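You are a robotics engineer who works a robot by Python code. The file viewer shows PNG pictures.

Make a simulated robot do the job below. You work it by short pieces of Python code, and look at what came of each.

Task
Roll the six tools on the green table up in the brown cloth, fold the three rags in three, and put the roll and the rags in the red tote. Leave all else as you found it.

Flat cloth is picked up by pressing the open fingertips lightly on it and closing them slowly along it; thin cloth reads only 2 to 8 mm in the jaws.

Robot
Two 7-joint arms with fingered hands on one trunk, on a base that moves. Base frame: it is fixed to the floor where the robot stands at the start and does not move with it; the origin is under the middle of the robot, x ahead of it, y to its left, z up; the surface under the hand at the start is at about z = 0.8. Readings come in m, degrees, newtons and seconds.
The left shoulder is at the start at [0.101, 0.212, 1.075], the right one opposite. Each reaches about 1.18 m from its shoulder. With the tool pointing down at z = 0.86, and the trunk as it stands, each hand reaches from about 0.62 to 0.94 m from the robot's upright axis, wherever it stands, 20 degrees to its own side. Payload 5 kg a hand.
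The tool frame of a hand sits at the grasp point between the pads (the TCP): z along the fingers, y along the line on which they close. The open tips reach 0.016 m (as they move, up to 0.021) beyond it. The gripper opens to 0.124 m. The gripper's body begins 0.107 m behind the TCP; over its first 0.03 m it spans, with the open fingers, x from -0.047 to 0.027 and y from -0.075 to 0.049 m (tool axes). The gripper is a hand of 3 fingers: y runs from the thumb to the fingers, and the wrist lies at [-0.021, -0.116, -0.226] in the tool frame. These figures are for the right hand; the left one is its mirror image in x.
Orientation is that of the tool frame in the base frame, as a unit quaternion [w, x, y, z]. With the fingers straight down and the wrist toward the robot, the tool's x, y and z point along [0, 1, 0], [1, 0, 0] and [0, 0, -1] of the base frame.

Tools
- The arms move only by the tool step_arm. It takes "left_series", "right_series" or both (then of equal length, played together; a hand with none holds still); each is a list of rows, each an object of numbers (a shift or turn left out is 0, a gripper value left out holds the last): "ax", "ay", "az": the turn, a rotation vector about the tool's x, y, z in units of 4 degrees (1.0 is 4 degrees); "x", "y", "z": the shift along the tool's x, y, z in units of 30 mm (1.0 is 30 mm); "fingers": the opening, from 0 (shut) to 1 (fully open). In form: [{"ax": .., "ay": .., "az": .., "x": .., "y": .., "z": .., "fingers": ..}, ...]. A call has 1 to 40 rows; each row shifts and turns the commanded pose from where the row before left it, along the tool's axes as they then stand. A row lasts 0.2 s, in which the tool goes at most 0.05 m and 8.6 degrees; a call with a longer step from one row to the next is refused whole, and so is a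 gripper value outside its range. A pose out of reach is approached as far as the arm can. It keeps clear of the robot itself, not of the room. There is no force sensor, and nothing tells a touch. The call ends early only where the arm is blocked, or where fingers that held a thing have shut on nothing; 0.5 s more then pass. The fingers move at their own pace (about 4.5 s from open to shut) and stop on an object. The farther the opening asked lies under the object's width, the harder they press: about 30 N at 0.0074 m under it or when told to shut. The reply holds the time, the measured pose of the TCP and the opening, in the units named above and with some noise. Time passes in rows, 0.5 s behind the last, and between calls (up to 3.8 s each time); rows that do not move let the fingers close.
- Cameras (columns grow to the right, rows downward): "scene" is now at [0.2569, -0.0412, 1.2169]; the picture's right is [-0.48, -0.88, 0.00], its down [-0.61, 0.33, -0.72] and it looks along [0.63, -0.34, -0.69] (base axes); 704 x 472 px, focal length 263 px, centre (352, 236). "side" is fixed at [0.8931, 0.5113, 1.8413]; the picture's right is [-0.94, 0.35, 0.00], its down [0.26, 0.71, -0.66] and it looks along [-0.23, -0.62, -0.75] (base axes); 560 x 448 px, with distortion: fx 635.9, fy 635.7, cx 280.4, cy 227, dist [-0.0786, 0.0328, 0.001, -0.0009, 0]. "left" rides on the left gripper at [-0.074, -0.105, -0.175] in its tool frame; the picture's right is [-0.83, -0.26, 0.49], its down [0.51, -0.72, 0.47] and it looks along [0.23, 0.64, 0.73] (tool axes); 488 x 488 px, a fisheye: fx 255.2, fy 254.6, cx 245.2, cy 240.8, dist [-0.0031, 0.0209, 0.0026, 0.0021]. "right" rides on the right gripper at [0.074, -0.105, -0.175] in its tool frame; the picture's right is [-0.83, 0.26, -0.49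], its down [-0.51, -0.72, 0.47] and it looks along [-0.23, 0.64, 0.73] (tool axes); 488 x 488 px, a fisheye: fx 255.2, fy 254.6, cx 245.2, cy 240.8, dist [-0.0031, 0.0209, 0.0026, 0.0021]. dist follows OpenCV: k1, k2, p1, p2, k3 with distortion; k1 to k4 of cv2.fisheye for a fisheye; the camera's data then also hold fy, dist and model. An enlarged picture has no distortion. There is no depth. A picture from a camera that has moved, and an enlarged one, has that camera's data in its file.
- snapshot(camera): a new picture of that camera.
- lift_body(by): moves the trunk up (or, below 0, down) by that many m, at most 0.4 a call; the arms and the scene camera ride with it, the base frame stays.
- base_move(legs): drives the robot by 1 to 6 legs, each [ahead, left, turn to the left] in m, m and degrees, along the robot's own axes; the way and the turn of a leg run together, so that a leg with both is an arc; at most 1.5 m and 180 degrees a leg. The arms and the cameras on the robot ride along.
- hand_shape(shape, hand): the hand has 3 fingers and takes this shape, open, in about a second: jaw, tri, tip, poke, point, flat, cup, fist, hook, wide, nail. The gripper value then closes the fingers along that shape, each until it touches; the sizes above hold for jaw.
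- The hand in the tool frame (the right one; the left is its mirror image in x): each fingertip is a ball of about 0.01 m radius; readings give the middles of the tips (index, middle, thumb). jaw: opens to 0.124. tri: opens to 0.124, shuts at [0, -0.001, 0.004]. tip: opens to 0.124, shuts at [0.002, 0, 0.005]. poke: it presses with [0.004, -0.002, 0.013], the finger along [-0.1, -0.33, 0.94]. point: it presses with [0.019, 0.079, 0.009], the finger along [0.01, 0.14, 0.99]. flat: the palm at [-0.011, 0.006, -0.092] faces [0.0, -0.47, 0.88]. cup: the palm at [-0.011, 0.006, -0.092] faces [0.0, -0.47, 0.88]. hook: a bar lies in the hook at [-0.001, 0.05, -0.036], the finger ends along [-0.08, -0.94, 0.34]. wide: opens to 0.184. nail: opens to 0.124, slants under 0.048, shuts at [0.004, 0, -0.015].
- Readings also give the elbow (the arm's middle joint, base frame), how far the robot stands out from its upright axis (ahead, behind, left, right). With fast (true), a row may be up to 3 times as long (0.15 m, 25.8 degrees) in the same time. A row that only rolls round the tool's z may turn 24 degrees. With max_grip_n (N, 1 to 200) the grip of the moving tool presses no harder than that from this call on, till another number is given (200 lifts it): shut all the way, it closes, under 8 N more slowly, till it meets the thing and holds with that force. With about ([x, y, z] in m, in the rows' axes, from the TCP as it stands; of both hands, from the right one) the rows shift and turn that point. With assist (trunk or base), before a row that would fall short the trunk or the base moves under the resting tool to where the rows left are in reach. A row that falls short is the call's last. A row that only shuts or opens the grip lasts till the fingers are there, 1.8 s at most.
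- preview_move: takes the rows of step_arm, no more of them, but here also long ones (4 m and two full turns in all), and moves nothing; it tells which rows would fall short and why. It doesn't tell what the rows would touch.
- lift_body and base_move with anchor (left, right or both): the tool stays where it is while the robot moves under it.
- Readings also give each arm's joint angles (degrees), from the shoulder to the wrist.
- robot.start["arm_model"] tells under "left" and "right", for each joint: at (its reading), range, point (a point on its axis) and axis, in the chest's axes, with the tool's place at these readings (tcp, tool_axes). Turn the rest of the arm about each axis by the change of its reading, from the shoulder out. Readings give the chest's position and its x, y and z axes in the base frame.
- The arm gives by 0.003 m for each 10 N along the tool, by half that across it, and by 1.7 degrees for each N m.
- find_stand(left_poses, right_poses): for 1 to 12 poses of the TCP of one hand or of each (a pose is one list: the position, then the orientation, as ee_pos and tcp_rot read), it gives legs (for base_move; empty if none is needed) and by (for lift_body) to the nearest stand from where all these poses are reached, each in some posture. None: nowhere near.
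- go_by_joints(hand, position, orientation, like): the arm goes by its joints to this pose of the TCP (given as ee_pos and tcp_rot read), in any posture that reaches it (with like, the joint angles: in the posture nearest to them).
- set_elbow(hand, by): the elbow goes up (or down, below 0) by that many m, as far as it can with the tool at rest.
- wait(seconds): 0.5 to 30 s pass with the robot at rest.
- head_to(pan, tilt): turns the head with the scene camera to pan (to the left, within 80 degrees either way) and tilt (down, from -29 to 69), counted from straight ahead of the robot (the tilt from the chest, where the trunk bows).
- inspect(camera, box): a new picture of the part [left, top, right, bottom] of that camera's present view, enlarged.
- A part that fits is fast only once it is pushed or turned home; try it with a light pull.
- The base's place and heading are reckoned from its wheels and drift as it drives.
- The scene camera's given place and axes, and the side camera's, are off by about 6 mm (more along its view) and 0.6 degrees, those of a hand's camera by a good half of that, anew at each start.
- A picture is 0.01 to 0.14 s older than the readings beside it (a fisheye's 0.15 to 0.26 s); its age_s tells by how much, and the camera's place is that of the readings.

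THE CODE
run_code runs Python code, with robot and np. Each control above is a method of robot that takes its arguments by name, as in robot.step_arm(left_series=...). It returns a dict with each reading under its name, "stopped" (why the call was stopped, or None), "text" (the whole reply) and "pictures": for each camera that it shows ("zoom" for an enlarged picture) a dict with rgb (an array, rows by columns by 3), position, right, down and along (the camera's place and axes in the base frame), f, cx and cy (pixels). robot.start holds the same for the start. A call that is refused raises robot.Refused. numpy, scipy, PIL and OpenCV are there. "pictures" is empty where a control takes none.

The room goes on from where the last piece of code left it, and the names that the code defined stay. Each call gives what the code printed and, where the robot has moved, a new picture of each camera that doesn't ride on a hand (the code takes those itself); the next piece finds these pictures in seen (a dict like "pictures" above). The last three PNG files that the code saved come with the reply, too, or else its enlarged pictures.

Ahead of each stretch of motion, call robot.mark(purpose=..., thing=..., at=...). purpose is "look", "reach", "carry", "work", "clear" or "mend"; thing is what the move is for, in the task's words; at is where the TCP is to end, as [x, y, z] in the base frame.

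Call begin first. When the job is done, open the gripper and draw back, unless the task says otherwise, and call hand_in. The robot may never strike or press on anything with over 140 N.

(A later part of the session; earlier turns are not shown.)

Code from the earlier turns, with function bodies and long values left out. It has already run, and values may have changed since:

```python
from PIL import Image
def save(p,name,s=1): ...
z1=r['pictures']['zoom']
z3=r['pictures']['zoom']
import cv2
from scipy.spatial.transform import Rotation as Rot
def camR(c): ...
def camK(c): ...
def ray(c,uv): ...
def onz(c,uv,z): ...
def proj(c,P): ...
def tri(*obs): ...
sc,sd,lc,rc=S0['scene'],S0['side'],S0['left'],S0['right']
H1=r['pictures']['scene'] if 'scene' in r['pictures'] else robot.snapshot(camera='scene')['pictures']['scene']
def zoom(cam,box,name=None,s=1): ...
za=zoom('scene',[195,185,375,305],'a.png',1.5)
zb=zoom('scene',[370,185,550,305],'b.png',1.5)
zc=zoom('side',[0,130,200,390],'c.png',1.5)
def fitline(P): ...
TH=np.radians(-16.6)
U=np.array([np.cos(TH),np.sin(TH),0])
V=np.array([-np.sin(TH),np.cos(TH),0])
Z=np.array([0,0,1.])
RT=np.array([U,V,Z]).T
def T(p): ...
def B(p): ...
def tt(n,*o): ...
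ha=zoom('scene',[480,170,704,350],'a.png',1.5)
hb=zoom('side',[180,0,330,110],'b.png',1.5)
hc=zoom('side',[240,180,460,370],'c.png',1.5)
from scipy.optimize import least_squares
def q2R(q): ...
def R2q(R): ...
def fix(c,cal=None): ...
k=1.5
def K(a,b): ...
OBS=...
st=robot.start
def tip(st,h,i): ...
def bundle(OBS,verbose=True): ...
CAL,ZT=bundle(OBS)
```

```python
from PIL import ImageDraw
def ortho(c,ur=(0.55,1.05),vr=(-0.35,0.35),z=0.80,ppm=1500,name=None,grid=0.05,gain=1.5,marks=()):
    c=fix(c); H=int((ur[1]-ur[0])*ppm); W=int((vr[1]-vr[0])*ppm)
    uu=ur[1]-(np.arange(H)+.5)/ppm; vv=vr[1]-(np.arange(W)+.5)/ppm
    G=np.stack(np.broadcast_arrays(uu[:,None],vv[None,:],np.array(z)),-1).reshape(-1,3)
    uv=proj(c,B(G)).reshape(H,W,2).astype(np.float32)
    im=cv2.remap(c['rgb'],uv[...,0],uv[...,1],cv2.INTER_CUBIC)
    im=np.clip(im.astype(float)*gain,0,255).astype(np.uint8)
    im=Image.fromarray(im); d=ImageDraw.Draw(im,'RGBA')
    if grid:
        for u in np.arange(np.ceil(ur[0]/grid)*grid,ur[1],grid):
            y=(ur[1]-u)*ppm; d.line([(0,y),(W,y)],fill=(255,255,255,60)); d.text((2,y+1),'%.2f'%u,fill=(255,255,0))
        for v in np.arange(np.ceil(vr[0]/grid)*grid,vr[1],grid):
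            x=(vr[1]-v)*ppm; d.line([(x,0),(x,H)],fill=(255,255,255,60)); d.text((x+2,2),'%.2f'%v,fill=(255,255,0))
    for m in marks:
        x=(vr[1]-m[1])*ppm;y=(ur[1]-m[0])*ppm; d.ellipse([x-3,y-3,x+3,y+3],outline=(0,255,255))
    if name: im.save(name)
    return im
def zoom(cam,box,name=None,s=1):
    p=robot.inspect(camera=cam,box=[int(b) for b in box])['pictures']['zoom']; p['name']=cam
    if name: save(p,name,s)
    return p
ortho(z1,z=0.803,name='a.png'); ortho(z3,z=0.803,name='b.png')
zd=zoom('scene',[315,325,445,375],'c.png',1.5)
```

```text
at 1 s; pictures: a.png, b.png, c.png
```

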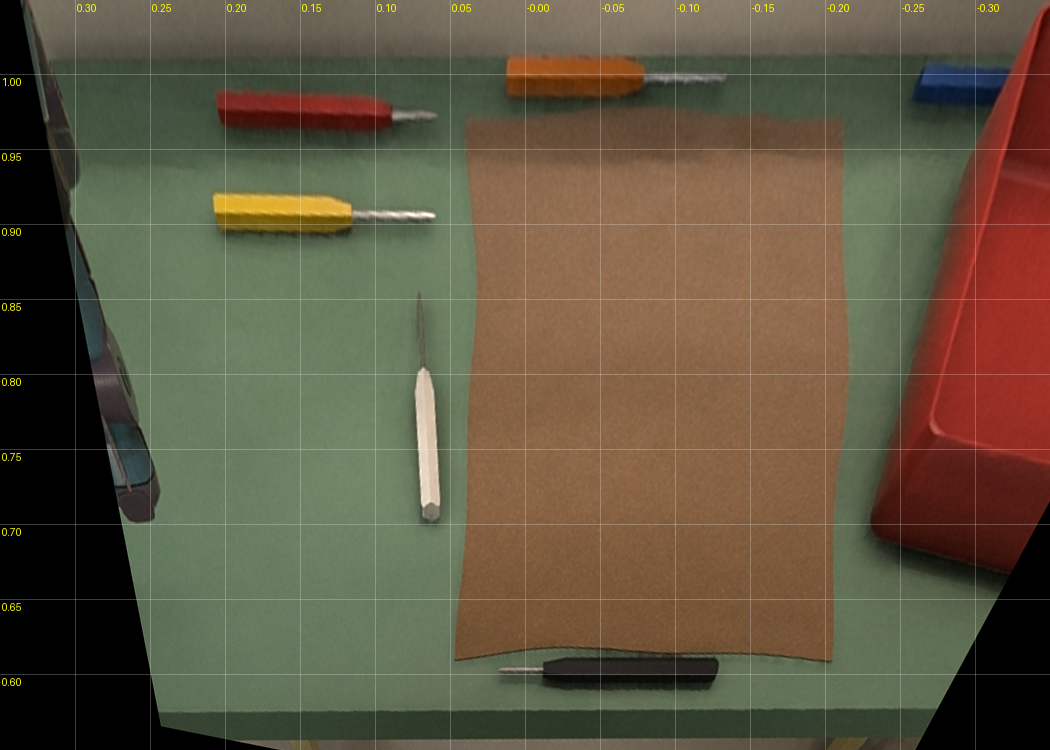

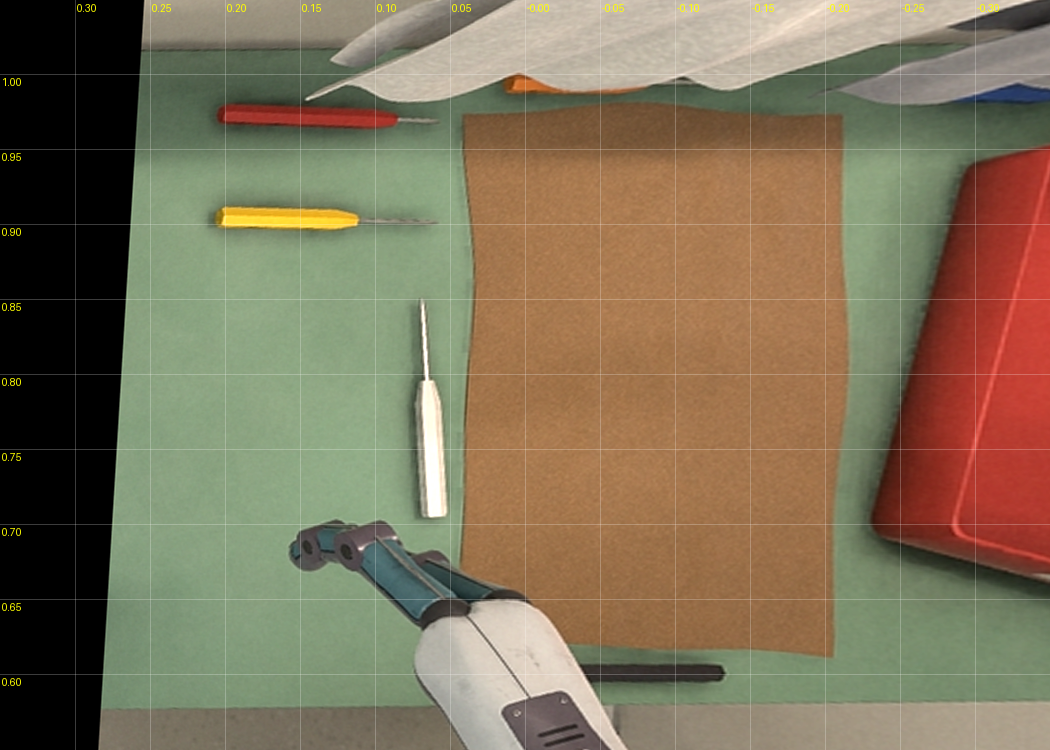

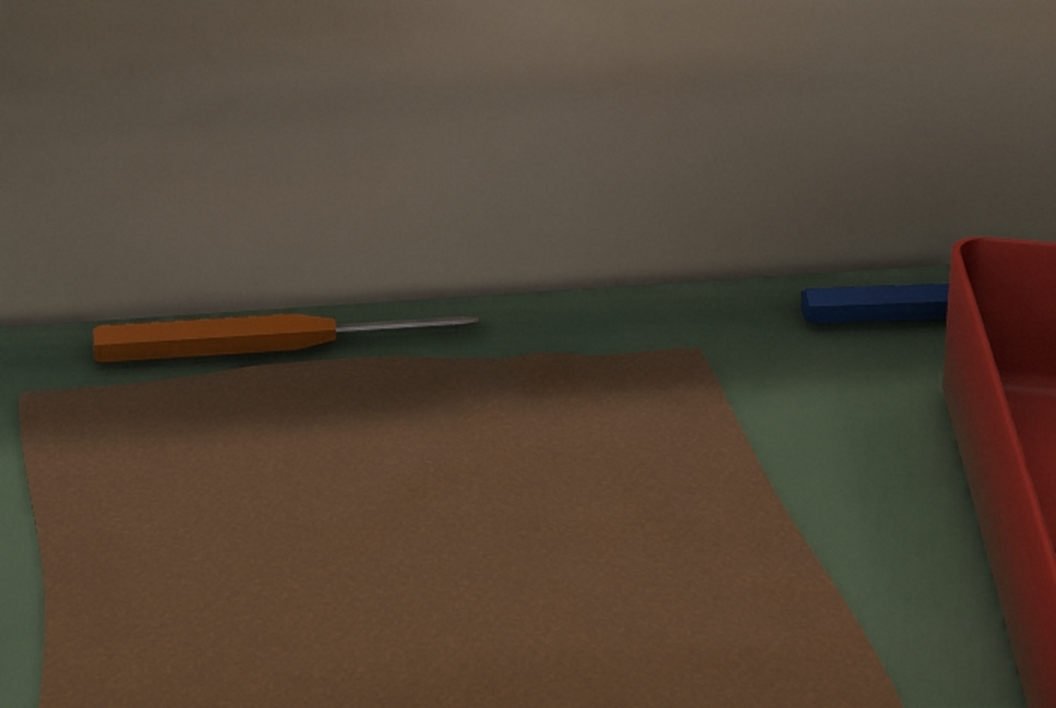

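```python
def totool(p,st,h): return q2R(st[h+'_tcp_rot']).T@(np.array(p)-st[h+'_ee_pos'])
for n,a,b in [('idxMCP',(325,383),(245,288)),('idxPIPside',(283,468),(217,428)),('idxDIPside',(261,511),(194,495)),('midPIPside',(274,436),(133,388)),('thumbCMC',(490,378),(435,198)),('thumbMCP',(520,507),(468,315)),('thumbIP',(532,597),(511,399)),('idxtip',(262,530),(172,521)),('thumbtip',(562,647),(517,433)),('cam',(655,275),(705,62))]:
    p,e=tri((fix(ha),K(*a)),(fix(hb),K(*b))); print(n,totool(p,st,'right'),e)
print(robot.preview_move(left_series=[dict(x=0,y=3,z=2)])['text'])
r=robot.preview_move(left_series=[dict(x=0,y=3,z=2),dict(y=20)]); print(r)
```

```text
idxMCP [ 0.0193  0.0391 -0.0941] [0.0006 0.0006]
idxPIPside [ 0.0232  0.0544 -0.0404] [0. 0.]
idxDIPside [ 0.0215  0.0651 -0.0108] [0.0006 0.0006]
midPIPside [-0.0022  0.0793 -0.0474] [0.0001 0.0001]
thumbCMC [ 0.0172 -0.0355 -0.1161] [0.0007 0.0007]
thumbMCP [ 0.0069 -0.0508 -0.0565] [0.0002 0.0002]
thumbIP [ 0.0149 -0.0651 -0.0199] [0.0006 0.0006]
idxtip [0.0099 0.0718 0.0065] [0.0003 0.0003]
thumbtip [ 0.0008 -0.0727  0.0053] [0.0007 0.0007]
cam [ 0.0775 -0.1142 -0.1852] [0.0014 0.0014]
every row is in reach
left fingertips at the last pose, as now bent (base frame): [[0.807, 0.005, 0.895], [0.809, 0.03, 0.894], [0.665, 0.014, 0.898]]
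{'stopped': None, 'text': 'left hand would fall short: row 2 (row 2: the arm is stretched; short by 0.217 m and 0.0 degrees; no clear posture reaches the last pose from here; it does with the base 0.3 m ahead and 0.0 to the left; with assist the robot looks for a place from which the rows are in reach)\nleft fingertips at the last pose, as now bent (base frame): [[1.407, 0.003, 0.891], [1.409, 0.028, 0.89], [1.265, 0.013, 0.894]]', 'left hand would fall short': 'row 2 (row 2: the arm is stretched; short by 0.217 m and 0.0 degrees; no clear posture reaches the last pose from here; it does with the base 0.3 m ahead and 0.0 to the left; with assist the robot looks for a place from which the rows are in reach)', 'left fingertips at the last pose, as now bent (base frame)': [[1.407, 0.003, 0.891], [1.409, 0.028, 0.89], [1.265, 0.013, 0.894]], 'pictures': {}}
at 1 s; pictures: scene, side
```

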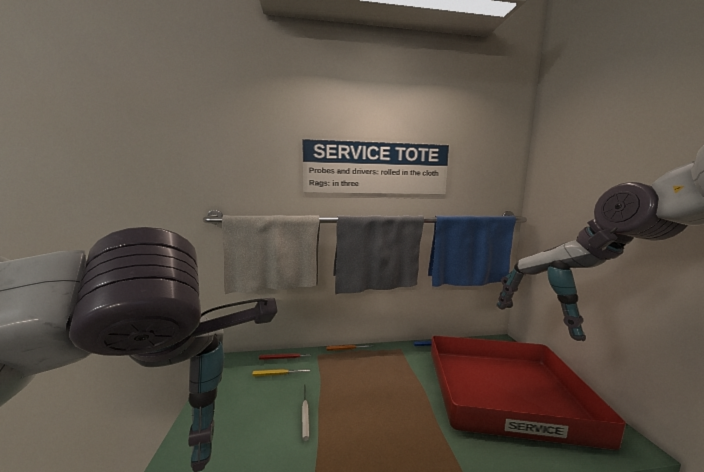

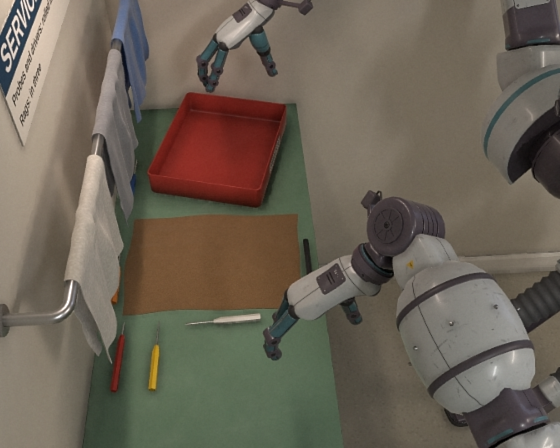

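```python
from scipy.spatial.transform import Slerp
from scipy.interpolate import CubicSpline, PchipInterpolator
AM=robot.start['arm_model']
def fk(h,q):
    m=AM[h]; R=np.eye(3); t=np.zeros(3); pts=[];axs=[]
    for i in range(7):
        p=np.array(m['point'][i]);a=np.array(m['axis'][i]);a=a/np.linalg.norm(a)
        pts.append(R@p+t);axs.append(R@a)
        Ri=Rot.from_rotvec(a*np.radians(q[i]-m['at'][i])).as_matrix()
        t=t+R@(p-Ri@p); R=R@Ri
    return R@np.array(m['tcp'])+t, R@np.array(m['tool_axes']).T, np.array(pts),np.array(axs)
def chest(st): return np.array(st['chest position']),np.array(st['chest axes']).T
for h in('left','right'):
    c,C=chest(st); p,R,pts,axs=fk(h,st[h+'_joint angles']); print(h,c+C@p,st[h+'_ee_pos'],T(c+pts@C.T))
    print(np.linalg.norm(pts[3]-pts[1]),np.linalg.norm(pts[5]-pts[3]))
# wall on the right: baseboard foot and the corner line
scf=fix(sc)
print([T(onz(scf,uv,0.0)) for uv in [(438,295),(480,380),(520,460),(300,316),(50,357)]])
H1f=fix(H1)
def onu(c,uv,u):
    d=T(ray(c,uv));o=T(c['position']);return o+d*(u-o[0])/d[0]
print(onu(H1f,(540,70),1.02),onu(H1f,(511,315),1.02),onu(fix(ha),K(340,150),1.02),onu(fix(ha),K(284,640),1.02))
def ori(yaw=0,tilt=0,lean=0):
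    # base-frame orientation; yaw to the left from the table's normal, tilt = fingers forward, lean = fingertips to the left
    R0=np.array([[0,1,0],[1,0,0],[0,0,-1.]]).T
    return RT@Rot.from_euler('z',yaw,degrees=True).as_matrix()@Rot.from_euler('y',-tilt,degrees=True).as_matrix()@Rot.from_euler('x',lean,degrees=True).as_matrix()@R0
print(T(ori(0,30,0)[:,2]),T(ori(0,0,20)[:,2]))
def pose(p,*a): return list(B(p))+R2q(ori(*a))
L=[pose((0.903,0.16,0.812)),pose((0.95,0.15,0.812)),pose((0.75,0.067,0.812),-90),pose((0.66,-0.06,0.83)),pose((0.56,0.03,0.80),0,45)]
Rr=[pose((0.60,-0.065,0.812)),pose((0.95,-0.04,0.812)),pose((0.95,-0.2,0.812)),pose((0.56,-0.19,0.80),0,45),pose((0.66,-0.06,0.83))]
print(robot.find_stand(left_poses=L,right_poses=Rr)['text'])
print(robot.find_stand(left_poses=[pose((0.945,-0.30,1.2),0,10),pose((0.8,-0.31,0.82),-15)],right_poses=[pose((0.945,-0.49,1.2),0,10),pose((0.75,-0.51,0.82),-15)])['text'])
```

```text
left [0.6471 0.0142 0.9603] [0.6471, 0.014, 0.9603] [[0.0605 0.1515 1.0753]
 [0.0366 0.2318 1.0753]
 [0.1216 0.3471 1.0843]
 [0.3477 0.595  1.1136]
 [0.4194 0.4711 1.1417]
 [0.5005 0.1855 1.1867]
 [0.532  0.195  1.1426]]
0.4797633782512622 0.4431117576926382
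right [ 0.5751 -0.6047  1.0253] [0.575, -0.6044, 1.0254] [[ 0.1337 -0.0937  1.0753]
 [ 0.1576 -0.1739  1.0753]
 [ 0.1639 -0.2678  1.1837]
 [ 0.2132 -0.4921  1.4301]
 [ 0.3526 -0.5004  1.3879]
 [ 0.6175 -0.4676  1.2504]
 [ 0.6495 -0.4583  1.2066]]
0.47976906755783943 0.4430894483791789
[array([ 0.9624, -0.6115,  0.    ]), array([ 0.5266, -0.6011,  0.    ]), array([ 0.259 , -0.5964,  0.    ]), array([0.983 , 0.1358, 0.    ]), array([0.9987, 1.2414, 0.    ])]
[ 1.02   -0.6075  1.6281] [ 1.02   -0.6095  0.8698] [ 1.02   -0.6027  1.2292] [ 1.02   -0.6053  0.8054]
[ 0.5    0.    -0.866] [ 0.      0.342  -0.9397]
legs: [[0.075, 0.075, 0.0], [0.0, 0.0, -15.0]]
by: 0.1
legs: [[0.15, -0.15, 0.0]]
by: 0.1
at 1 s; pictures: scene, side
```

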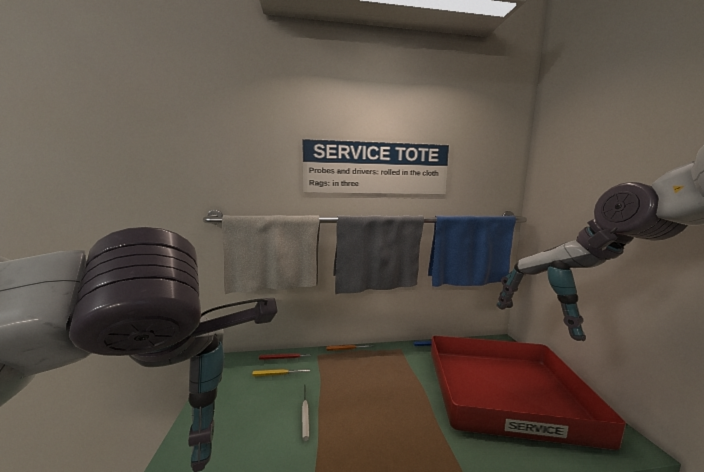

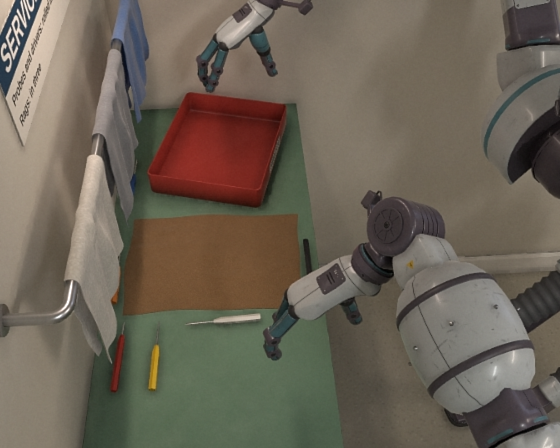

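```python
def ik(h,p,R,c,C,q0,w=1e-3,iters=60):
    m=AM[h]; lo,hi=np.array(m['range']).T; q=np.array(q0,float)
    pt=C.T@(np.array(p)-c); Rt=C.T@R
    for it in range(iters):
        pe,Re,pts,axs=fk(h,q)
        e=np.r_[pt-pe,0.3*Rot.from_matrix(Rt@Re.T).as_rotvec()]
        if np.linalg.norm(e)<3e-4: break
        J=np.r_[np.cross(axs,pe-pts).T,0.3*axs.T]
        dq=J.T@np.linalg.solve(J@J.T+w*np.eye(6),e); dq=np.degrees(dq); dq*=min(1,20/np.abs(dq).max())
        q=np.clip(q+dq,lo,hi)
    return q,np.linalg.norm(e)
def chest_at(u,v,head):
    c,C=chest(robot.start); c=c-np.array([0.0031,0.0013,0]); Rz=Rot.from_euler('z',head,degrees=True).as_matrix()
    return B((u,v,0))+Rz@c, Rz@C
def family(h,p,R,c,C,n=40,seed=0):
    rng=np.random.default_rng(seed); lo,hi=np.array(AM[h]['range']).T; out=[]
    for i in range(n):
        q,e=ik(h,p,R,c,C,rng.uniform(lo,hi))
        if e<1e-3: out.append((q,T(c+C@fk(h,q)[2][3]),np.minimum(q-lo,hi-q).min()))
    out.sort(key=lambda o:(np.sign(o[0][5]),o[1][2]))
    return out
c,C=chest_at(0.03,0.03,-17)
for h,p in [('right',(0.66,-0.07,0.82)),('left',(0.9,0.16,0.82)),('right',(0.75,-0.51,0.85))]:
    print(h,p)
    for q,e,mg in family(h,B(p),ori(),c,C)[::2]: print(q.round(0),e.round(2),round(mg))
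```

```text
right (0.66, -0.07, 0.82)
[105.  48. -71. 134.  45. -95.  77.] [ 0.45 -0.52  0.96] 10
[ 146.   46. -116.  134.   53.  -73.   96.] [ 0.47 -0.51  1.18] 10
[-13. 147.  40. 134.  54. -55. 111.] [ 0.46 -0.43  1.32] 0
[ 169.   31. -143.  134.   53.  -53.  113.] [ 0.46 -0.41  1.34] 1
[ 57. -23.  -3. 134. 155. 115. 165.] [0.32 0.   0.68] 0
[ 104.   47.  -69.  134. -136.   96. -104.] [ 0.45 -0.51  0.95] 10
[ -66.  131.  100.  134. -133.   90.  -99.] [ 0.46 -0.52  1.01] 0
[ -13.  147.   40.  134. -126.   55.  -69.] [ 0.46 -0.43  1.32] 0
left (0.9, 0.16, 0.82)
[  80.   11.  -17.   98.   12. -101.   19.] [0.48 0.32 0.75] 14
[  81.   15.  -22.   98.   17. -100.   24.] [0.48 0.35 0.77] 15
[ 83.  19. -26.  98.  21. -98.  28.] [0.48 0.38 0.78] 17
[-66. 139. 104.  98.  50. -76.  58.] [0.51 0.52 1.  ] 0
[ 145.   38. -119.   98.   65.  -54.   73.] [0.51 0.51 1.18] 25
[-27. 147.  48.  98.  69. -46.  78.] [0.51 0.48 1.24] 0
[  81.   14.  -21.   98. -164.  100. -157.] [0.48 0.34 0.77] 0
[ 111.   40.  -72.   98. -131.   78. -124.] [0.51 0.52 0.98] 33
[ 152.   34. -130.   98. -111.   47. -103.] [0.51 0.48 1.23] 17
right (0.75, -0.51, 0.85)
[  64.   39.   15.  105.   41. -101.   -2.] [ 0.32 -0.49  0.76] 14
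[ 59.  59.   1. 105.  57. -85.  12.] [ 0.25 -0.6   0.86] 30
[-66.  96. 104. 105.  74. -57.  25.] [ 0.21 -0.66  1.06] 0
[ 158.   83. -124.  105.   77.  -52.   27.] [ 0.21 -0.66  1.1 ] 12
[ 170.    4.  138.  105.  -82.  -42. -111.] [ 0.49 -0.25  1.38] 0
[   9.  144.  -17.  105. -164.   -5.  -56.] [ 0.33 -0.48  1.39] 0
[  74.   17.   31.  105. -164.  114.  154.] [ 0.42 -0.34  0.73] 0
[  66.   32.   19.  105. -145.  106.  172.] [ 0.35 -0.45  0.75] 0
[100.  -9.  61. 105. 152. 109. 113.] [ 0.56 -0.14  0.87] 6
[  63.   73.  -14.  105. -114.   72. -161.] [ 0.22 -0.64  0.96] 11
[146. -13. 111. 105. 115.  73.  80.] [ 0.58 -0.12  1.22] 10
[ 10. 140. -14. 105. -35.   6. 172.] [ 0.32 -0.5   1.38] 0
[  9. 143. -16. 105.  -0.   5. 140.] [ 0.33 -0.48  1.39] 4
at 1 s; pictures: none, as the robot has not moved
```

```python
keys=[('right',(0.60,-0.065,0.812),(0,0)),('right',(0.66,-0.08,0.83),(0,0)),('right',(0.95,-0.04,0.812),(0,0)),('right',(0.95,-0.17,0.812),(0,0)),('right',(0.56,-0.19,0.80),(10,30)),('right',(0.90,-0.19,0.81),(10,0)),('right',(0.57,-0.19,0.83),(10,0)),
('left',(0.60,-0.065,0.812),(0,0)),('left',(0.66,-0.08,0.83),(0,0)),('left',(0.95,0.15,0.812),(0,0)),('left',(0.75,0.067,0.812),(-90,0)),('left',(0.94,-0.22,0.83),(-50,10)),('left',(0.95,-0.17,0.812),(0,0)),('left',(0.56,0.03,0.80),(-10,30)),('left',(0.90,0.03,0.81),(-10,0))]
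for stand in [(0.03,0.15,-28)]:
    c,C=chest_at(*stand); print(stand)
    for h,p,a in keys:
        f=family(h,B(p),ori(*a),c,C,n=30)
        if not f: print(h,p,'none'); continue
        g=[o for o in f if o[0][5]<0 and ((o[0][1]>90) if h=='right' else (o[0][1]<90))]
        best=max(g,key=lambda o:o[2]) if g else None
        print(h,p,a,'min v',round(min(o[1][1] for o in f),2),(best[0].round(0),best[1].round(2),round(best[2])) if best else None)
```

```text
(0.03, 0.15, -28)
right (0.6, -0.065, 0.812) (0, 0) min v -0.49 (array([-66., 127.,  98., 138.,  48., -83.,  73.]), array([ 0.31, -0.49,  1.01]), 0)
right (0.66, -0.08, 0.83) (0, 0) min v -0.49 (array([-66., 129., 102., 129.,  51., -81.,  66.]), array([ 0.33, -0.49,  1.01]), 0)
right (0.95, -0.04, 0.812) (0, 0) min v -0.34 None
right (0.95, -0.17, 0.812) (0, 0) min v -0.39 (array([-62., 146.,  99.,  78.,  61., -62.,  37.]), array([ 0.44, -0.39,  1.02]), 1)
right (0.56, -0.19, 0.8) none
right (0.9, -0.19, 0.81) (10, 0) min v -0.44 (array([-61., 138.,  97.,  86.,  68., -57.,  27.]), array([ 0.4 , -0.44,  1.03]), 5)
right (0.57, -0.19, 0.83) (10, 0) min v -0.55 (array([ -2., 119.,  27., 137.,  58., -40.,  65.]), array([ 0.18, -0.52,  1.25]), 7)
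left (0.6, -0.065, 0.812) (0, 0) min v 0.3 (array([ 155.,   10., -121.,  124.,   68.,  -74.,  129.]), array([0.6 , 0.3 , 1.29]), 15)
left (0.66, -0.08, 0.83) (0, 0) min v 0.3 (array([ 160.,    8., -126.,  116.,   72.,  -66.,  123.]), array([0.58, 0.3 , 1.32]), 10)
left (0.95, 0.15, 0.812) (0, 0) min v 0.1 (array([113.,  40., -74.,  93.,  47., -79.,  63.]), array([0.59, 0.54, 0.99]), 36)
left (0.75, 0.067, 0.812) (-90, 0) min v 0.32 (array([  77.,   14.,  -17.,  104.,   61., -108.,  -34.]), array([0.51, 0.38, 0.74]), 7)
left (0.94, -0.22, 0.83) (-50, 10) min v 0.08 (array([110.,   8., -66.,  66.,  54., -56.,  15.]), array([0.63, 0.28, 0.95]), 31)
left (0.95, -0.17, 0.812) (0, 0) min v 0.09 (array([113.,   3., -69.,  62.,  34., -84.,  64.]), array([0.63, 0.24, 0.97]), 26)
left (0.56, 0.03, 0.8) none
left (0.9, 0.03, 0.81) (-10, 0) min v 0.3 (array([114.,  32., -77.,  95.,  47., -79.,  63.]), array([0.62, 0.48, 0.99]), 36)
at 1 s; pictures: none, as the robot has not moved
```

```python
zl=zoom('left',[0,330,160,488],'a.png',1.5)
lf=fix(lc)
for uv in [(40,425),(50,440),(100,482),(60,400),(385,485),(437,467),(150,315)]:
    print(uv,ray(lf,uv),onz(lf,uv,0.0))
```

```text
(40, 425) [ 0.072   0.9449 -0.3193] [0.7982 3.3133 0.    ]
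(50, 440) [ 0.0253  0.9363 -0.3504] [0.6235 2.9857 0.    ]
(100, 482) [-0.1138  0.8681 -0.4831] [0.2726 1.9878 0.    ]
(60, 400) [ 0.1603  0.912  -0.3775] [1.0253 2.6937 0.    ]
(385, 485) [-0.3545  0.1374 -0.9249] [0.104 0.108 0.   ]
(437, 467) [-0.3671 -0.0319 -0.9296] [ 0.0909 -0.1005  0.    ]
(150, 315) [ 0.4654  0.645  -0.6062] [1.4167 1.1519 0.    ]
at 1 s; pictures: a.png
```

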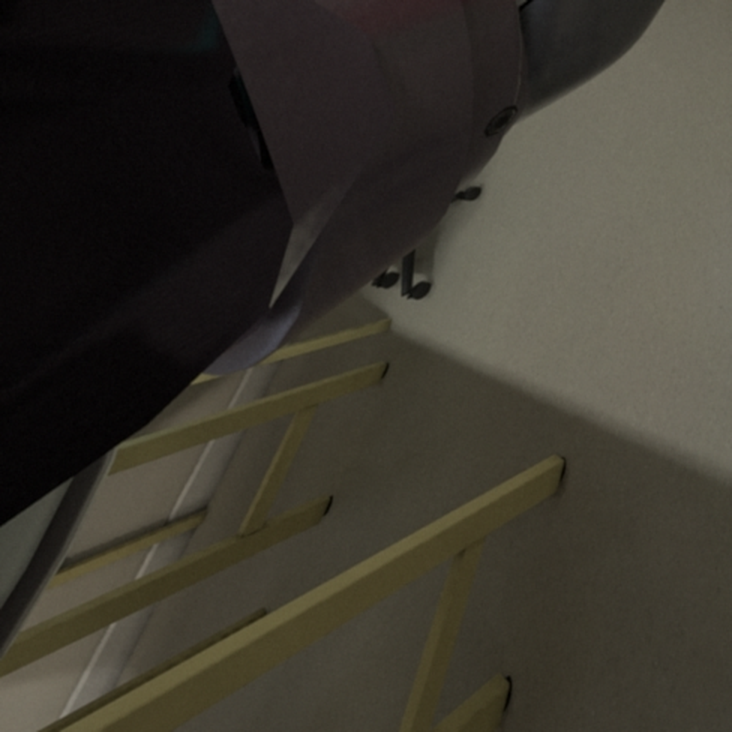

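```python
LAST={}
def upd(r):
    global st
    st=r
    if r.get('stopped'): print('STOPPED:',r['stopped'])
    return r
def show(r=None,hs=('left','right')):
    r=r or st
    for h in hs:
        R=RT.T@q2R(r[h+'_tcp_rot'])
        print(h,'tcp',T(r[h+'_ee_pos']),'y',R[:,1].round(2),'z',R[:,2].round(2),'open',r[h+'_opening'],'q',r[h+'_joint angles'],'elbow',T(r[h+'_elbow']).round(3))
    print('t',r['t'],'base',r['robot x, y, heading'],'chest',r['chest position'],[ (k,r[k]) for k in r if 'short' in k or 'block' in k])
robot.mark(purpose="reach",thing="the six tools on the green table",at=[0.35,-0.585,1.025])
r=upd(robot.base_move(legs=[[0.03,0.219,-27]])); print(r['text'])
r=upd(robot.head_to(pan=-17,tilt=33)); show()
```

```text
t: 4.1
left_ee_pos: [0.6605, -0.0832, 0.9599]
left_tcp_rot: [-0.004, 0.857, 0.516, 0.0]
left_opening: 0.1235
left_shape: jaw
left_fingertips: [[-0.0089, 0.0711, 0.0044], [0.0165, 0.0717, 0.0051], [-0.0001, -0.0721, 0.0017]]
left_joint angles: [131.2, 36.9, -79.2, 126.5, 64.0, -97.5, 85.2]
left_elbow: [0.7462, 0.3879, 1.1139]
right_ee_pos: [0.3094, -0.5969, 1.0249]
right_tcp_rot: [0.004, 0.856, 0.516, -0.001]
right_opening: 0.1235
right_shape: jaw
right_fingertips: [[0.0089, 0.0705, 0.0038], [-0.0156, 0.072, 0.0053], [-0.0006, -0.0718, 0.0016]]
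right_joint angles: [47.7, 140.3, -33.2, 112.3, -32.6, 26.3, 161.1]
right_elbow: [-0.1101, -0.2948, 1.4301]
trunk travel left (down, up): [-0.264, 0.3]
robot x, y, heading: [0.079, 0.2042, -27.8]
stands out: [0.75, 0.3, 0.55, 0.7]
chest position: [0.1569, 0.1656, 1.087]
chest axes: [[0.7099, -0.3724, -0.5978], [0.4649, 0.8854, 0.0005], [0.5291, -0.2782, 0.8017]]
head pan, tilt: [-24.0, 10.1]
left tcp [0.6572 0.1096 0.9601] y [ 0.98 -0.2  -0.01] z [-0.01  0.01 -1.  ] open 0.1235 q [131.2, 36.9, -79.2, 126.5, 64.0, -97.5, 85.2] elbow [0.604 0.585 1.114]
right tcp [ 0.4669 -0.4829  1.0254] y [ 0.98 -0.19  0.01] z [ 0.   -0.01 -1.  ] open 0.1235 q [47.6, 140.3, -33.2, 112.3, -32.6, 26.3, 161.1] elbow [-0.021 -0.314  1.43 ]
t 5.4 base [0.0792, 0.2045, -27.8] chest [0.1572, 0.1662, 1.0873] []
at 5 s; pictures: scene, side
```

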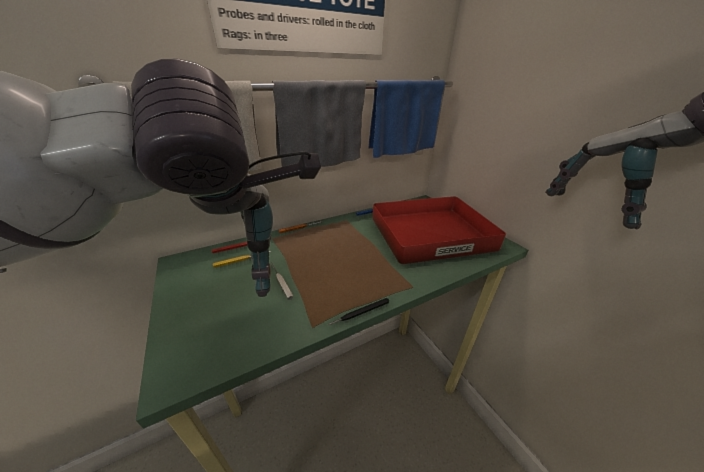

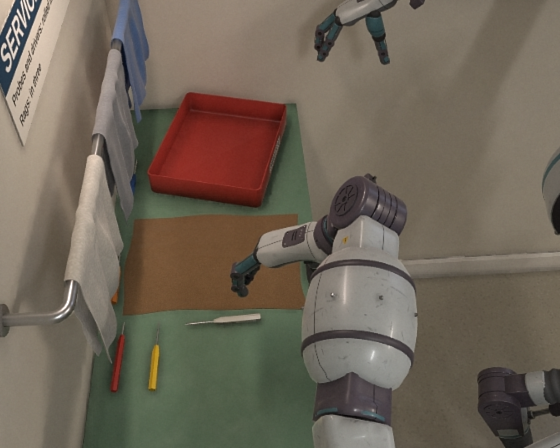

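```python
def snap(cam,name=None,s=1):
    p=robot.snapshot(camera=cam)['pictures'][cam]; p['name']=cam
    if name: save(p,name,s)
    return p
def zoomat(cam,P,half,name=None,s=1,base=None):
    c=fix(base or snap(cam)); uv=proj(c,B(P)); H,W=c['rgb'].shape[:2]
    hx=half; hy=half*H/W
    x=np.clip(uv[0],hx,W-hx); y=np.clip(uv[1],hy,H-hy)
    return zoom(cam,[x-hx,y-hy,x+hx,y+hy],name,s)
LM={'cNL':(0.613,0.0456,0.7988),'cNR':(0.6119,-0.2069,0.7989),'cFL':(0.9742,0.0372,0.7987),'cFR':(0.9725,-0.2166,0.798),'whitetip':(0.8506,0.0697,0.8040),'yeltip':(0.901,0.0597,0.8040),'redtip':(0.9681,0.0587,0.8040),'toteFL':(0.9374,-0.2979,0.8602),'toteNL':(0.6968,-0.2314,0.8561)}
def overlay(c,pts,name,s=1.5,gain=1.4):
    im=Image.fromarray(np.clip(c['rgb']*float(gain),0,255).astype(np.uint8)); im=im.resize((int(im.width*s),int(im.height*s)),Image.LANCZOS); d=ImageDraw.Draw(im)
    cf=fix(c)
    for n,p in (pts.items() if isinstance(pts,dict) else enumerate(pts)):
        x,y=proj(cf,B(p))*s; d.ellipse([x-4,y-4,x+4,y+4],outline=(0,255,255))
        if isinstance(pts,dict): d.text((x+6,y),str(n),fill=(0,255,255))
    im.save(name)
s2=zoom('scene',[230,200,440,340]); overlay(s2,LM,'a.png')
l2=snap('left'); l2z=zoom('left',[220,60,488,328]); overlay(l2z,LM,'b.png',2)
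```

```text
at 5 s; pictures: a.png, b.png
```

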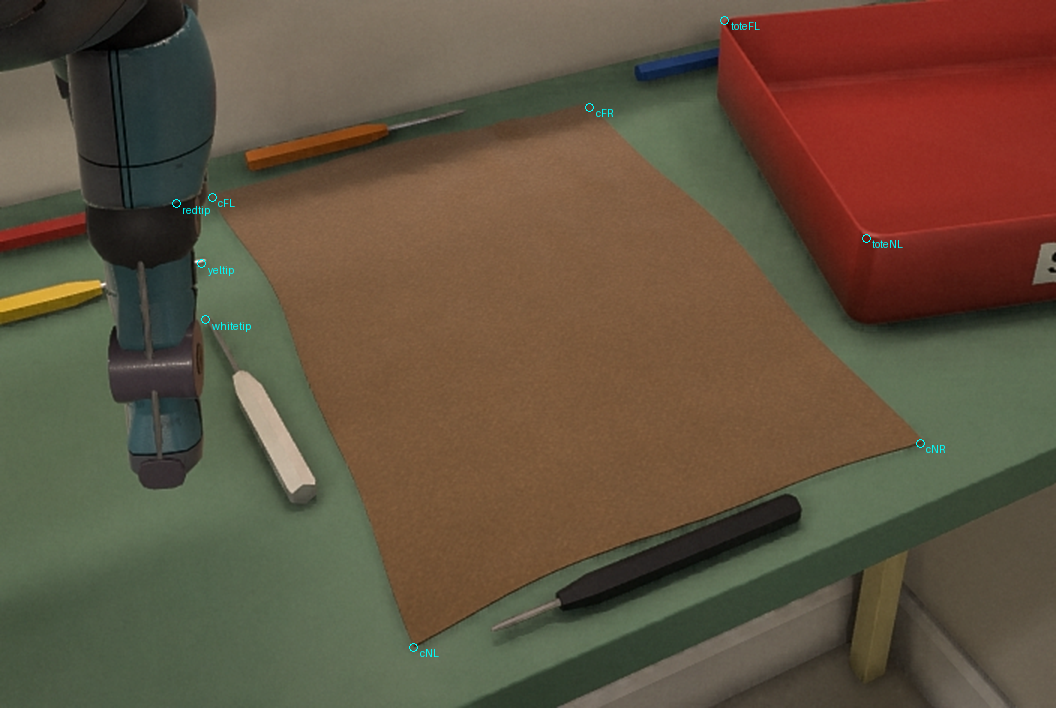

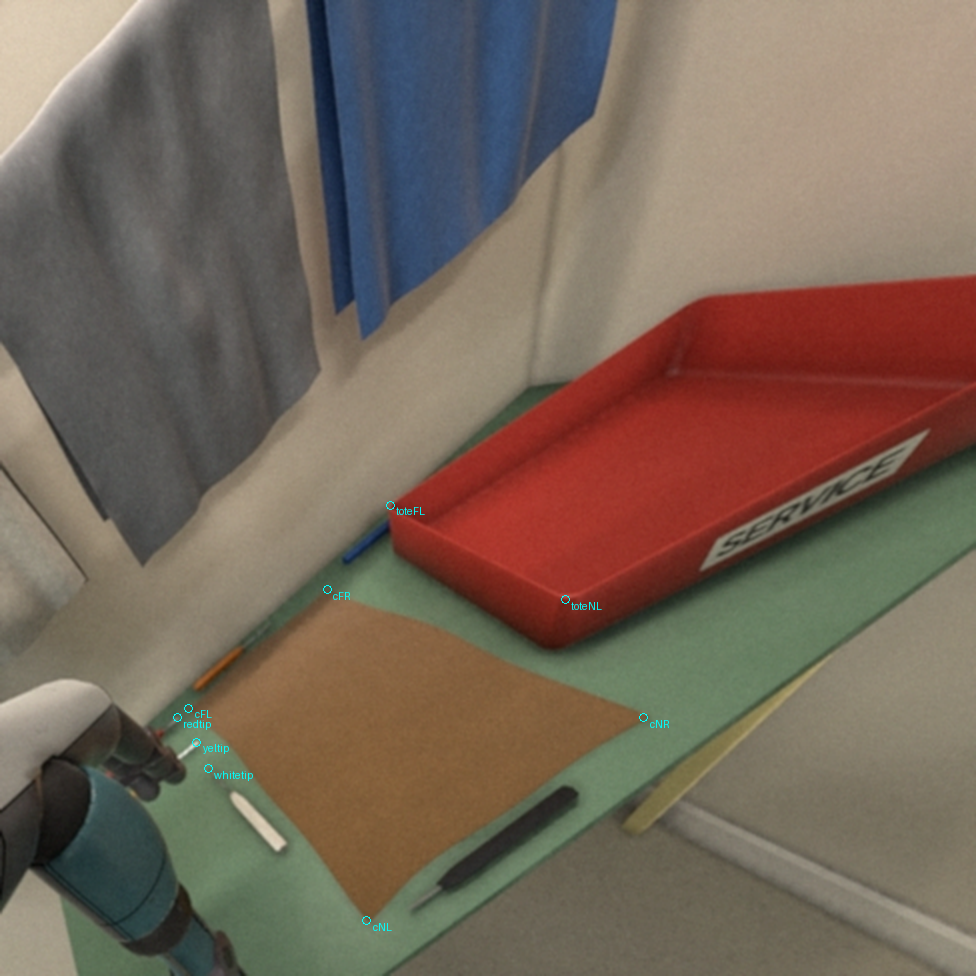

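```python
DR={0:np.zeros(3)}   # epoch -> (dx,dy,dth): true = rot(told about the table) + d
EP=1
for c in (sc,z1,za,zb,ha,H1,lc,rc,zd): c['ep']=0
for c in (s2,l2,l2z): c['ep']=1
PIV=B((0.8,-0.1,0))
def dmap(p,d): return PIV+Rot.from_euler('z',d[2]).as_matrix()@(np.array(p)-PIV)+np.array([d[0],d[1],0])
def fix(c,cal=None,dr=None):
    if c.get('fixed'): return c
    x=(cal or CAL)[c['name']]; R=camR(c); R2=R@Rot.from_rotvec(x[:3]).as_matrix(); p=np.array(c['position'])+R@x[3:]
    if c['name']!='side':
        d=(dr or DR)[c.get('ep',EP)]; p=dmap(p,d); R2=Rot.from_euler('z',d[2]).as_matrix()@R2
    o=dict(c); o['position']=p; o['right'],o['down'],o['along']=R2.T; o['fixed']=True
    return o
def K2(a,b): return (a/2,b/2)
for n,o in {'cNL':[(s2,K(415,646)),(l2z,K2(369,922))],'cNR':[(s2,K(921,443)),(l2z,K2(646,718))],'cFR':[(s2,K(590,104)),(l2z,K2(331,593))],'cFL':[(s2,K(213,196))],'whitetip':[(s2,K(208,320))],'yeltip':[(s2,K(205,261))]}.items(): OBS[n][0].extend(o)
OBS['blacktip']=([(z1,(332,379)),(s2,K(492,630)),(l2z,K2(412,910)),(lc,(434,308.5))],None)
OBS['blacksh']=([(z1,(371,372)),(s2,K(560,601)),(l2z,K2(443,886))],None)
OBS['orangetip']=([(z1,(418,105)),(s2,K(465,111)),(zd,K(480,320))],None)
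OBS['orangesh']=([(z1,(373,109)),(s2,K(388,128)),(zd,K(336,329)),(l2z,K2(242,652))],None)
OBS['whitesh']=([(z1,(252,226)),(s2,K(239,373)),(z3,(305,274.5)),(l2z,K2(233,794))],None)
OBS['greyBL'][0].pop(1); OBS['greyBL'][0].append((l2z,K2(143,566))); OBS['greyBR'][0].append((l2z,K2(321,371))); OBS['blueBL'][0].append((l2z,K2(364,340))); OBS['beigeBR'][0].append((l2z,K2(86,581)))
def bundle(OBS,eps,verbose=True):
    names=list(OBS); cams=['scene','side','left','right']; ne=len(eps); o=25+3*ne
    P0=[OBS[n][1][0] if isinstance(OBS[n][1],tuple) else tri(*OBS[n][0])[0] for n in names]
    x0=np.r_[np.zeros(24),0.797,np.zeros(3*ne),np.ravel(P0)]
    def un(x):
        dr={0:np.zeros(3)}; dr.update({e:x[25+3*i:28+3*i] for i,e in enumerate(eps)})
        return {c:x[6*i:6*i+6] for i,c in enumerate(cams)},dr
    def res(x,det=False):
        cal,dr=un(x); r=list(x[25:o]/0.01); cache={}
        for c in cams:
            s=1 if c in('scene','side') else .6
            r+=list(cal[c][:3]/(np.radians(.5)*s))+list(cal[c][3:]/(np.array([.004,.004,.007])*(s if s==1 else .8)))
        for j,n in enumerate(names):
            P=x[o+3*j:o+3+3*j]; es=[]
            for c,uv in OBS[n][0]:
                if id(c) not in cache: cache[id(c)]=fix(c,cal,dr)
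                e=proj(cache[id(c)],P)-np.array(uv); sg=1.0 if c['f']<700 else 1.5
                if c['name'] in('left','right'): sg*=1.5
                r+=list(e/sg); es.append(e.round(1))
            pr=OBS[n][1]
            if isinstance(pr,str): r.append((P[2]-x[24]-(0.002 if n[0]=='c' else 0))/0.001)
            elif pr is not None: r+=list((P-dmap(pr[0],dr[pr[2] if len(pr)>2 else 0]))/pr[1])
            if det: print(n,T(P),np.abs(es).max())
        return np.array(r)
    s=least_squares(res,x0,loss='soft_l1',x_scale=0.01,max_nfev=25)
    if verbose: res(s.x,True)
    return un(s.x)+(s.x[24],)
CAL,DR,ZT=bundle(OBS,[1]); print(CAL,DR,ZT)
```

```text
beigeBL [0.9284 0.2683 1.0134] 0.7
beigeBR [0.9595 0.0408 1.0188] 0.8
greyBL [ 0.9326 -0.0091  1.0014] 0.8
greyBR [ 0.9388 -0.2389  1.0175] 1.3
blueBL [ 0.9383 -0.2834  1.0116] 0.6
signBR [ 1.0216 -0.3454  1.2692] 0.5
signBL [1.0194 0.0743 1.269 ] 0.6
cNL [0.6122 0.0465 0.7986] 1.0
cNR [ 0.6112 -0.2066  0.7986] 0.8
cFL [0.9736 0.0384 0.7986] 0.9
cFR [ 0.9733 -0.2162  0.7978] 1.8
tNR [ 0.5824 -0.6085  0.7966] 1.6
tFL [1.0167 0.3331 0.7964] 1.2
whitetip [0.8501 0.0704 0.8036] 1.3
yeltip [0.9008 0.0599 0.8045] 1.0
redtip [0.9679 0.059  0.8047] 1.4
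toteFL [ 0.9392 -0.2993  0.8587] 2.2
toteNL [ 0.6943 -0.2299  0.8573] 2.7
Rthumb [ 0.6531 -0.4354  1.0192] 1.5
Rindex [ 0.7894 -0.3855  1.0186] 0.4
Lthumb [0.5492 0.1766 0.96  ] 0.5
Lmid [0.6837 0.2333 0.9553] 0.5
blacktip [0.6001 0.0176 0.8047] 1.4
blacksh [ 0.6005 -0.0124  0.8052] 0.9
orangetip [ 0.995  -0.1336  0.8034] 0.2
orangesh [ 0.9866 -0.0772  0.8088] 2.5
whitesh [0.7954 0.0677 0.8067] 1.2
{'scene': array([ 0.0088,  0.0043, -0.0127,  0.0017,  0.0018, -0.0043]), 'side': array([ 0.0035, -0.002 , -0.0026,  0.0015,  0.001 , -0.    ]), 'left': array([ 0.0107,  0.0002, -0.0029, -0.0025, -0.0015, -0.0047]), 'right': array([-0.0007, -0.0035,  0.003 , -0.0018,  0.001 , -0.0036])} {0: array([0., 0., 0.]), 1: array([0.    , 0.0005, 0.0011])} 0.7964546393493548
at 5 s; pictures: none, as the robot has not moved
```

```python
w1=zoomat('scene',(0.72,0.066,0.804),35,'a.png'); print(w1['f'],np.linalg.norm(fix(w1)['position']-B((0.705,0.064,0.804))))
b1=zoomat('scene',(0.60,-0.06,0.804),45); ortho(b1,(0.56,0.66),(-0.16,0.06),z=0.804,ppm=4000,name='b.png',grid=0.02)
ortho(s2,(0.56,1.03),(-0.32,0.22),z=0.804,ppm=1600,name='c.png')
```

```text
2638.7 0.6139081812701609
at 5 s; pictures: a.png, b.png, c.png
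```

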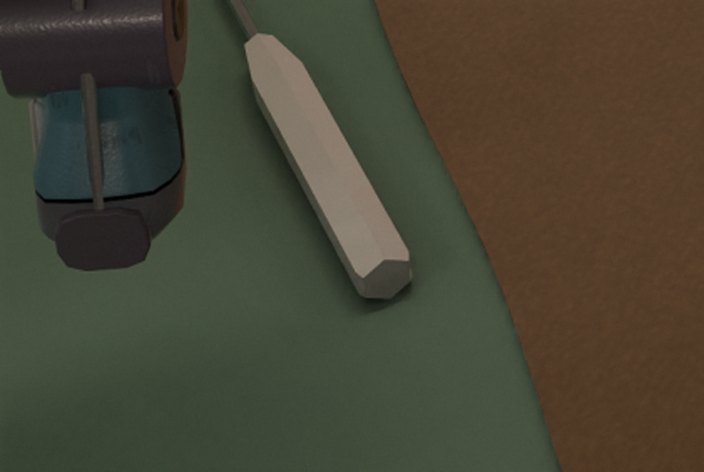

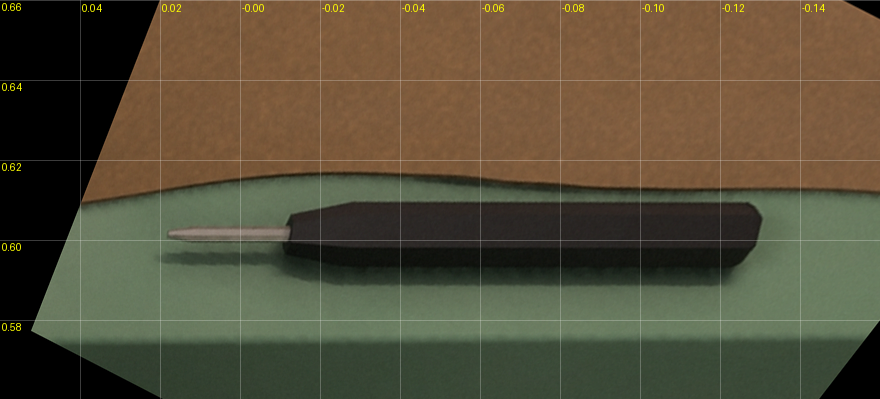

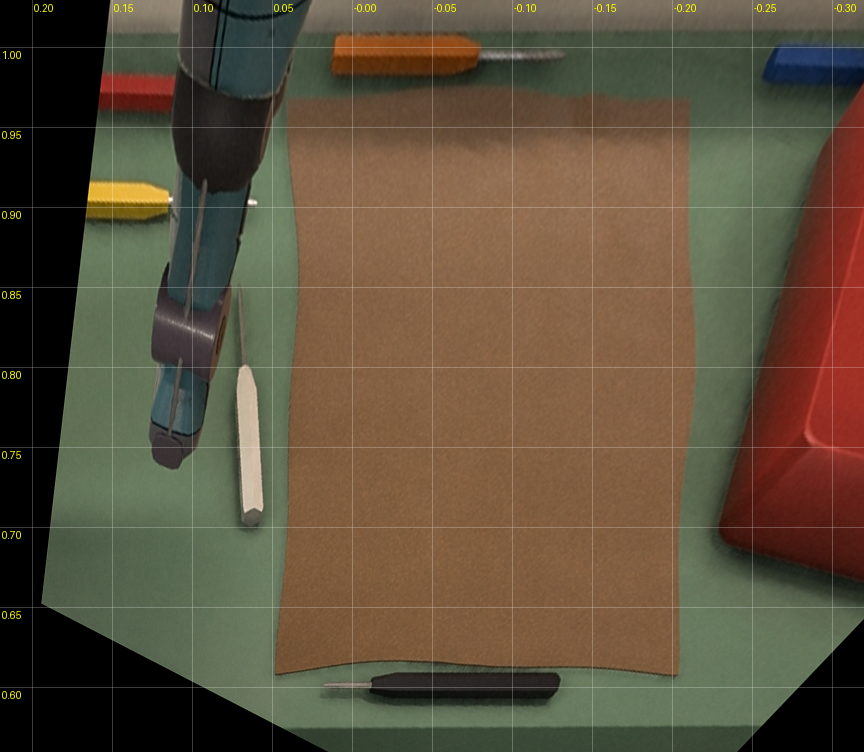

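```python
c,C=chest(st)
tgtp=B((0.601,-0.058,0.90)); tgtR=ori(0,0)
fam=[o for o in family('right',tgtp,tgtR,c,C,n=50) if o[0][5]<0 and o[0][1]<90]
q0=np.array(st['right_joint angles'])
for q,e,mg in fam:
    P=[fk('right',q0+(q-q0)*s) for s in np.linspace(0,1,21)]
    el=np.array([T(c+C@p[2][3]) for p in P]); wr=np.array([T(c+C@p[2][5]) for p in P]); tc=np.array([T(c+C@p[0]) for p in P])
    print(q.round(0),e.round(2),round(mg),'min v el/wr/tcp',el[:,1].min().round(2),wr[:,1].min().round(2),tc[:,1].min().round(2),'tcp z min',tc[:,2].min().round(2),'u max',tc[:,0].max().round(2),'v max',tc[:,1].max().round(2))
```

```text
[  78.   34.  -21.  135.   44. -115.   38.] [ 0.31 -0.31  0.79] 0 min v el/wr/tcp -0.48 -0.48 -0.48 tcp z min 0.89 u max 0.7 v max -0.06
[  81.   40.  -27.  135.   48. -110.   43.] [ 0.3  -0.35  0.83] 5 min v el/wr/tcp -0.48 -0.48 -0.48 tcp z min 0.9 u max 0.7 v max -0.06
[  88.   48.  -37.  135.   54. -102.   50.] [ 0.29 -0.4   0.89] 9 min v el/wr/tcp -0.48 -0.48 -0.48 tcp z min 0.9 u max 0.69 v max -0.06
[  88.   48.  -37.  135.   54. -102.   50.] [ 0.29 -0.4   0.89] 9 min v el/wr/tcp -0.48 -0.48 -0.48 tcp z min 0.9 u max 0.69 v max -0.06
[ 151.   61. -110.  136.   65.  -67.   71.] [ 0.24 -0.45  1.18] 8 min v el/wr/tcp -0.49 -0.5 -0.49 tcp z min 0.9 u max 0.68 v max -0.06
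[ 160.   59. -120.  135.   65.  -63.   73.] [ 0.24 -0.44  1.21] 9 min v el/wr/tcp -0.49 -0.51 -0.49 tcp z min 0.9 u max 0.68 v max -0.06
[ 170.   55. -132.  135.   66.  -56.   76.] [ 0.24 -0.42  1.26] 0 min v el/wr/tcp -0.49 -0.51 -0.49 tcp z min 0.9 u max 0.68 v max -0.05
at 5 s; pictures: none, as the robot has not moved
```

```python
DR[1]=np.array([0,0.0005,0.0011])
def idmap(p,d): return PIV+Rot.from_euler('z',-d[2]).as_matrix()@(np.array(p)-PIV-np.array([d[0],d[1],0]))
def toW(p): return T(dmap(p,DR[EP]))                 # told base point -> table frame
def toB(p): return idmap(B(p),DR[EP])                # table frame -> told base point
def RtoB(R): return Rot.from_euler('z',-DR[EP][2]).as_matrix()@R
CMD={}
def sync(h=None,r=None):
    r=r or st
    for hh in ([h] if h else ['left','right']): CMD[hh]=[np.array(r[hh+'_ee_pos']),q2R(r[hh+'_tcp_rot']),r[hh+'_opening']]
sync()
def W(p=None,o=None,g=None,t=None,v=None,d=None): return dict(p=p,o=o,g=g,t=t,v=v,d=d)
def plan(h,wps,v0=0.18,w0=32,sm=0.4):
    p,R,g=CMD[h]; ts=[0];Ps=[p];Rs=[R];Gs=[]
    for w in wps:
        pn=toB(w['p']) if w['p'] is not None else Ps[-1]+(RtoB(RT)@np.array(w['d']) if w['d'] is not None else 0)
        Rn=Rs[-1] if w['o'] is None else RtoB(w['o'] if np.ndim(w['o'])==2 else ori(*w['o']))
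        ang=np.degrees(Rot.from_matrix(Rs[-1].T@Rn).magnitude())
        dt=w['t'] or max(np.linalg.norm(pn-Ps[-1])/(w['v'] or v0),ang/w0,0.2)
        Gs.append((ts[-1],w['g'])); ts.append(ts[-1]+dt);Ps.append(pn);Rs.append(Rn)
    ts=np.array(ts); Tt=ts[-1]+sm; n=int(np.ceil(Tt/0.2-1e-6)); sl=Slerp(ts,Rot.from_matrix(Rs)); Ps=np.array(Ps); out=[]
    for i in range(1,n+1):
        t=min(i*0.2,Tt); tt=np.clip(t-np.linspace(0,sm,9),0,ts[-1])
        P=np.array([np.interp(tt,ts,Ps[:,k]) for k in range(3)]).mean(1); Rm=sl(tt).mean().as_matrix()
        gg=None
        for t0,gv in Gs:
            if gv is not None and t0<t-1e-6: gg=gv
        out.append((P,Rm,gg))
    return out
def torows(h,traj):
    p,R,g=CMD[h]; rows=[]
    for P,Rm,gg in traj:
        d=R.T@(P-p)/0.03; a=np.degrees(Rot.from_matrix(R.T@Rm).as_rotvec())/4
        row=dict(x=float(d[0]),y=float(d[1]),z=float(d[2]),ax=float(a[0]),ay=float(a[1]),az=float(a[2]))
        if gg is not None: row['fingers']=float(np.clip(gg/0.124,0,1))
        rows.append(row); p,R=P,Rm
    return rows
TIPS={'left':[],'right':[]}
def move(left=None,right=None,preview=False,quiet=False,v0=0.18,w0=32,sm=0.4,**kw):
    tr={h:plan(h,w,v0,w0,sm) for h,w in(('left',left),('right',right)) if w}
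    return play(tr,preview,quiet,**kw)
def play(tr,preview=False,quiet=False,**kw):
    n=max(len(t) for t in tr.values())
    for h in tr: tr[h]=tr[h]+[tr[h][-1]]*(n-len(tr[h]))
    rows={h:torows(h,tr[h]) for h in tr}
    if preview:
        if n>40:
            idx=np.unique(np.linspace(0,n-1,40).round().astype(int)); rows={h:torows(h,[tr[h][i] for i in idx]) for h in tr}
        r=robot.preview_move(**{h+'_series':rows[h] for h in rows}); print(n,'rows;',r['text']); return r
    for i in range(0,n,40):
        r=upd(robot.step_arm(**{h+'_series':rows[h][i:i+40] for h in rows},**kw))
        j=min(i+40,n)-1; bad=False
        for h in tr:
            CMD[h]=[tr[h][j][0],tr[h][j][1],r[h+'_opening']]
            TIPS[h].append((r[h+'_shape'],r[h+'_opening'],r[h+'_fingertips']))
            e=np.array(r[h+'_ee_pos'])-CMD[h][0]; ea=np.degrees(Rot.from_matrix(CMD[h][1].T@q2R(r[h+'_tcp_rot'])).as_rotvec())
            if not quiet: print(h,'err mm',(T(e)*1000).round(1),'deg',ea.round(1))
            if np.linalg.norm(e)>0.012 or np.linalg.norm(ea)>6: bad=True
        if r.get('stopped') or bad:
            print('!!',r['text']); sync(); break
    if not quiet: show(hs=list(tr))
    return r
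def tips(h,r=None):
    r=r or st; return np.array([toW(tip(r,h,i)) for i in range(3)])
wl=[W((0.752,0.0665,0.885),(-88,0),g=0.032)]
move(left=wl,preview=True)
print(toB((0.752,0.0665,0.885)))
```

```text
14 rows; every row is in reach
left fingertips at the last pose, as now bent (base frame): [[0.713, -0.218, 0.881], [0.737, -0.226, 0.88], [0.758, -0.082, 0.883]]
[ 0.7398 -0.1516  0.885 ]
at 5 s; pictures: scene, side
```

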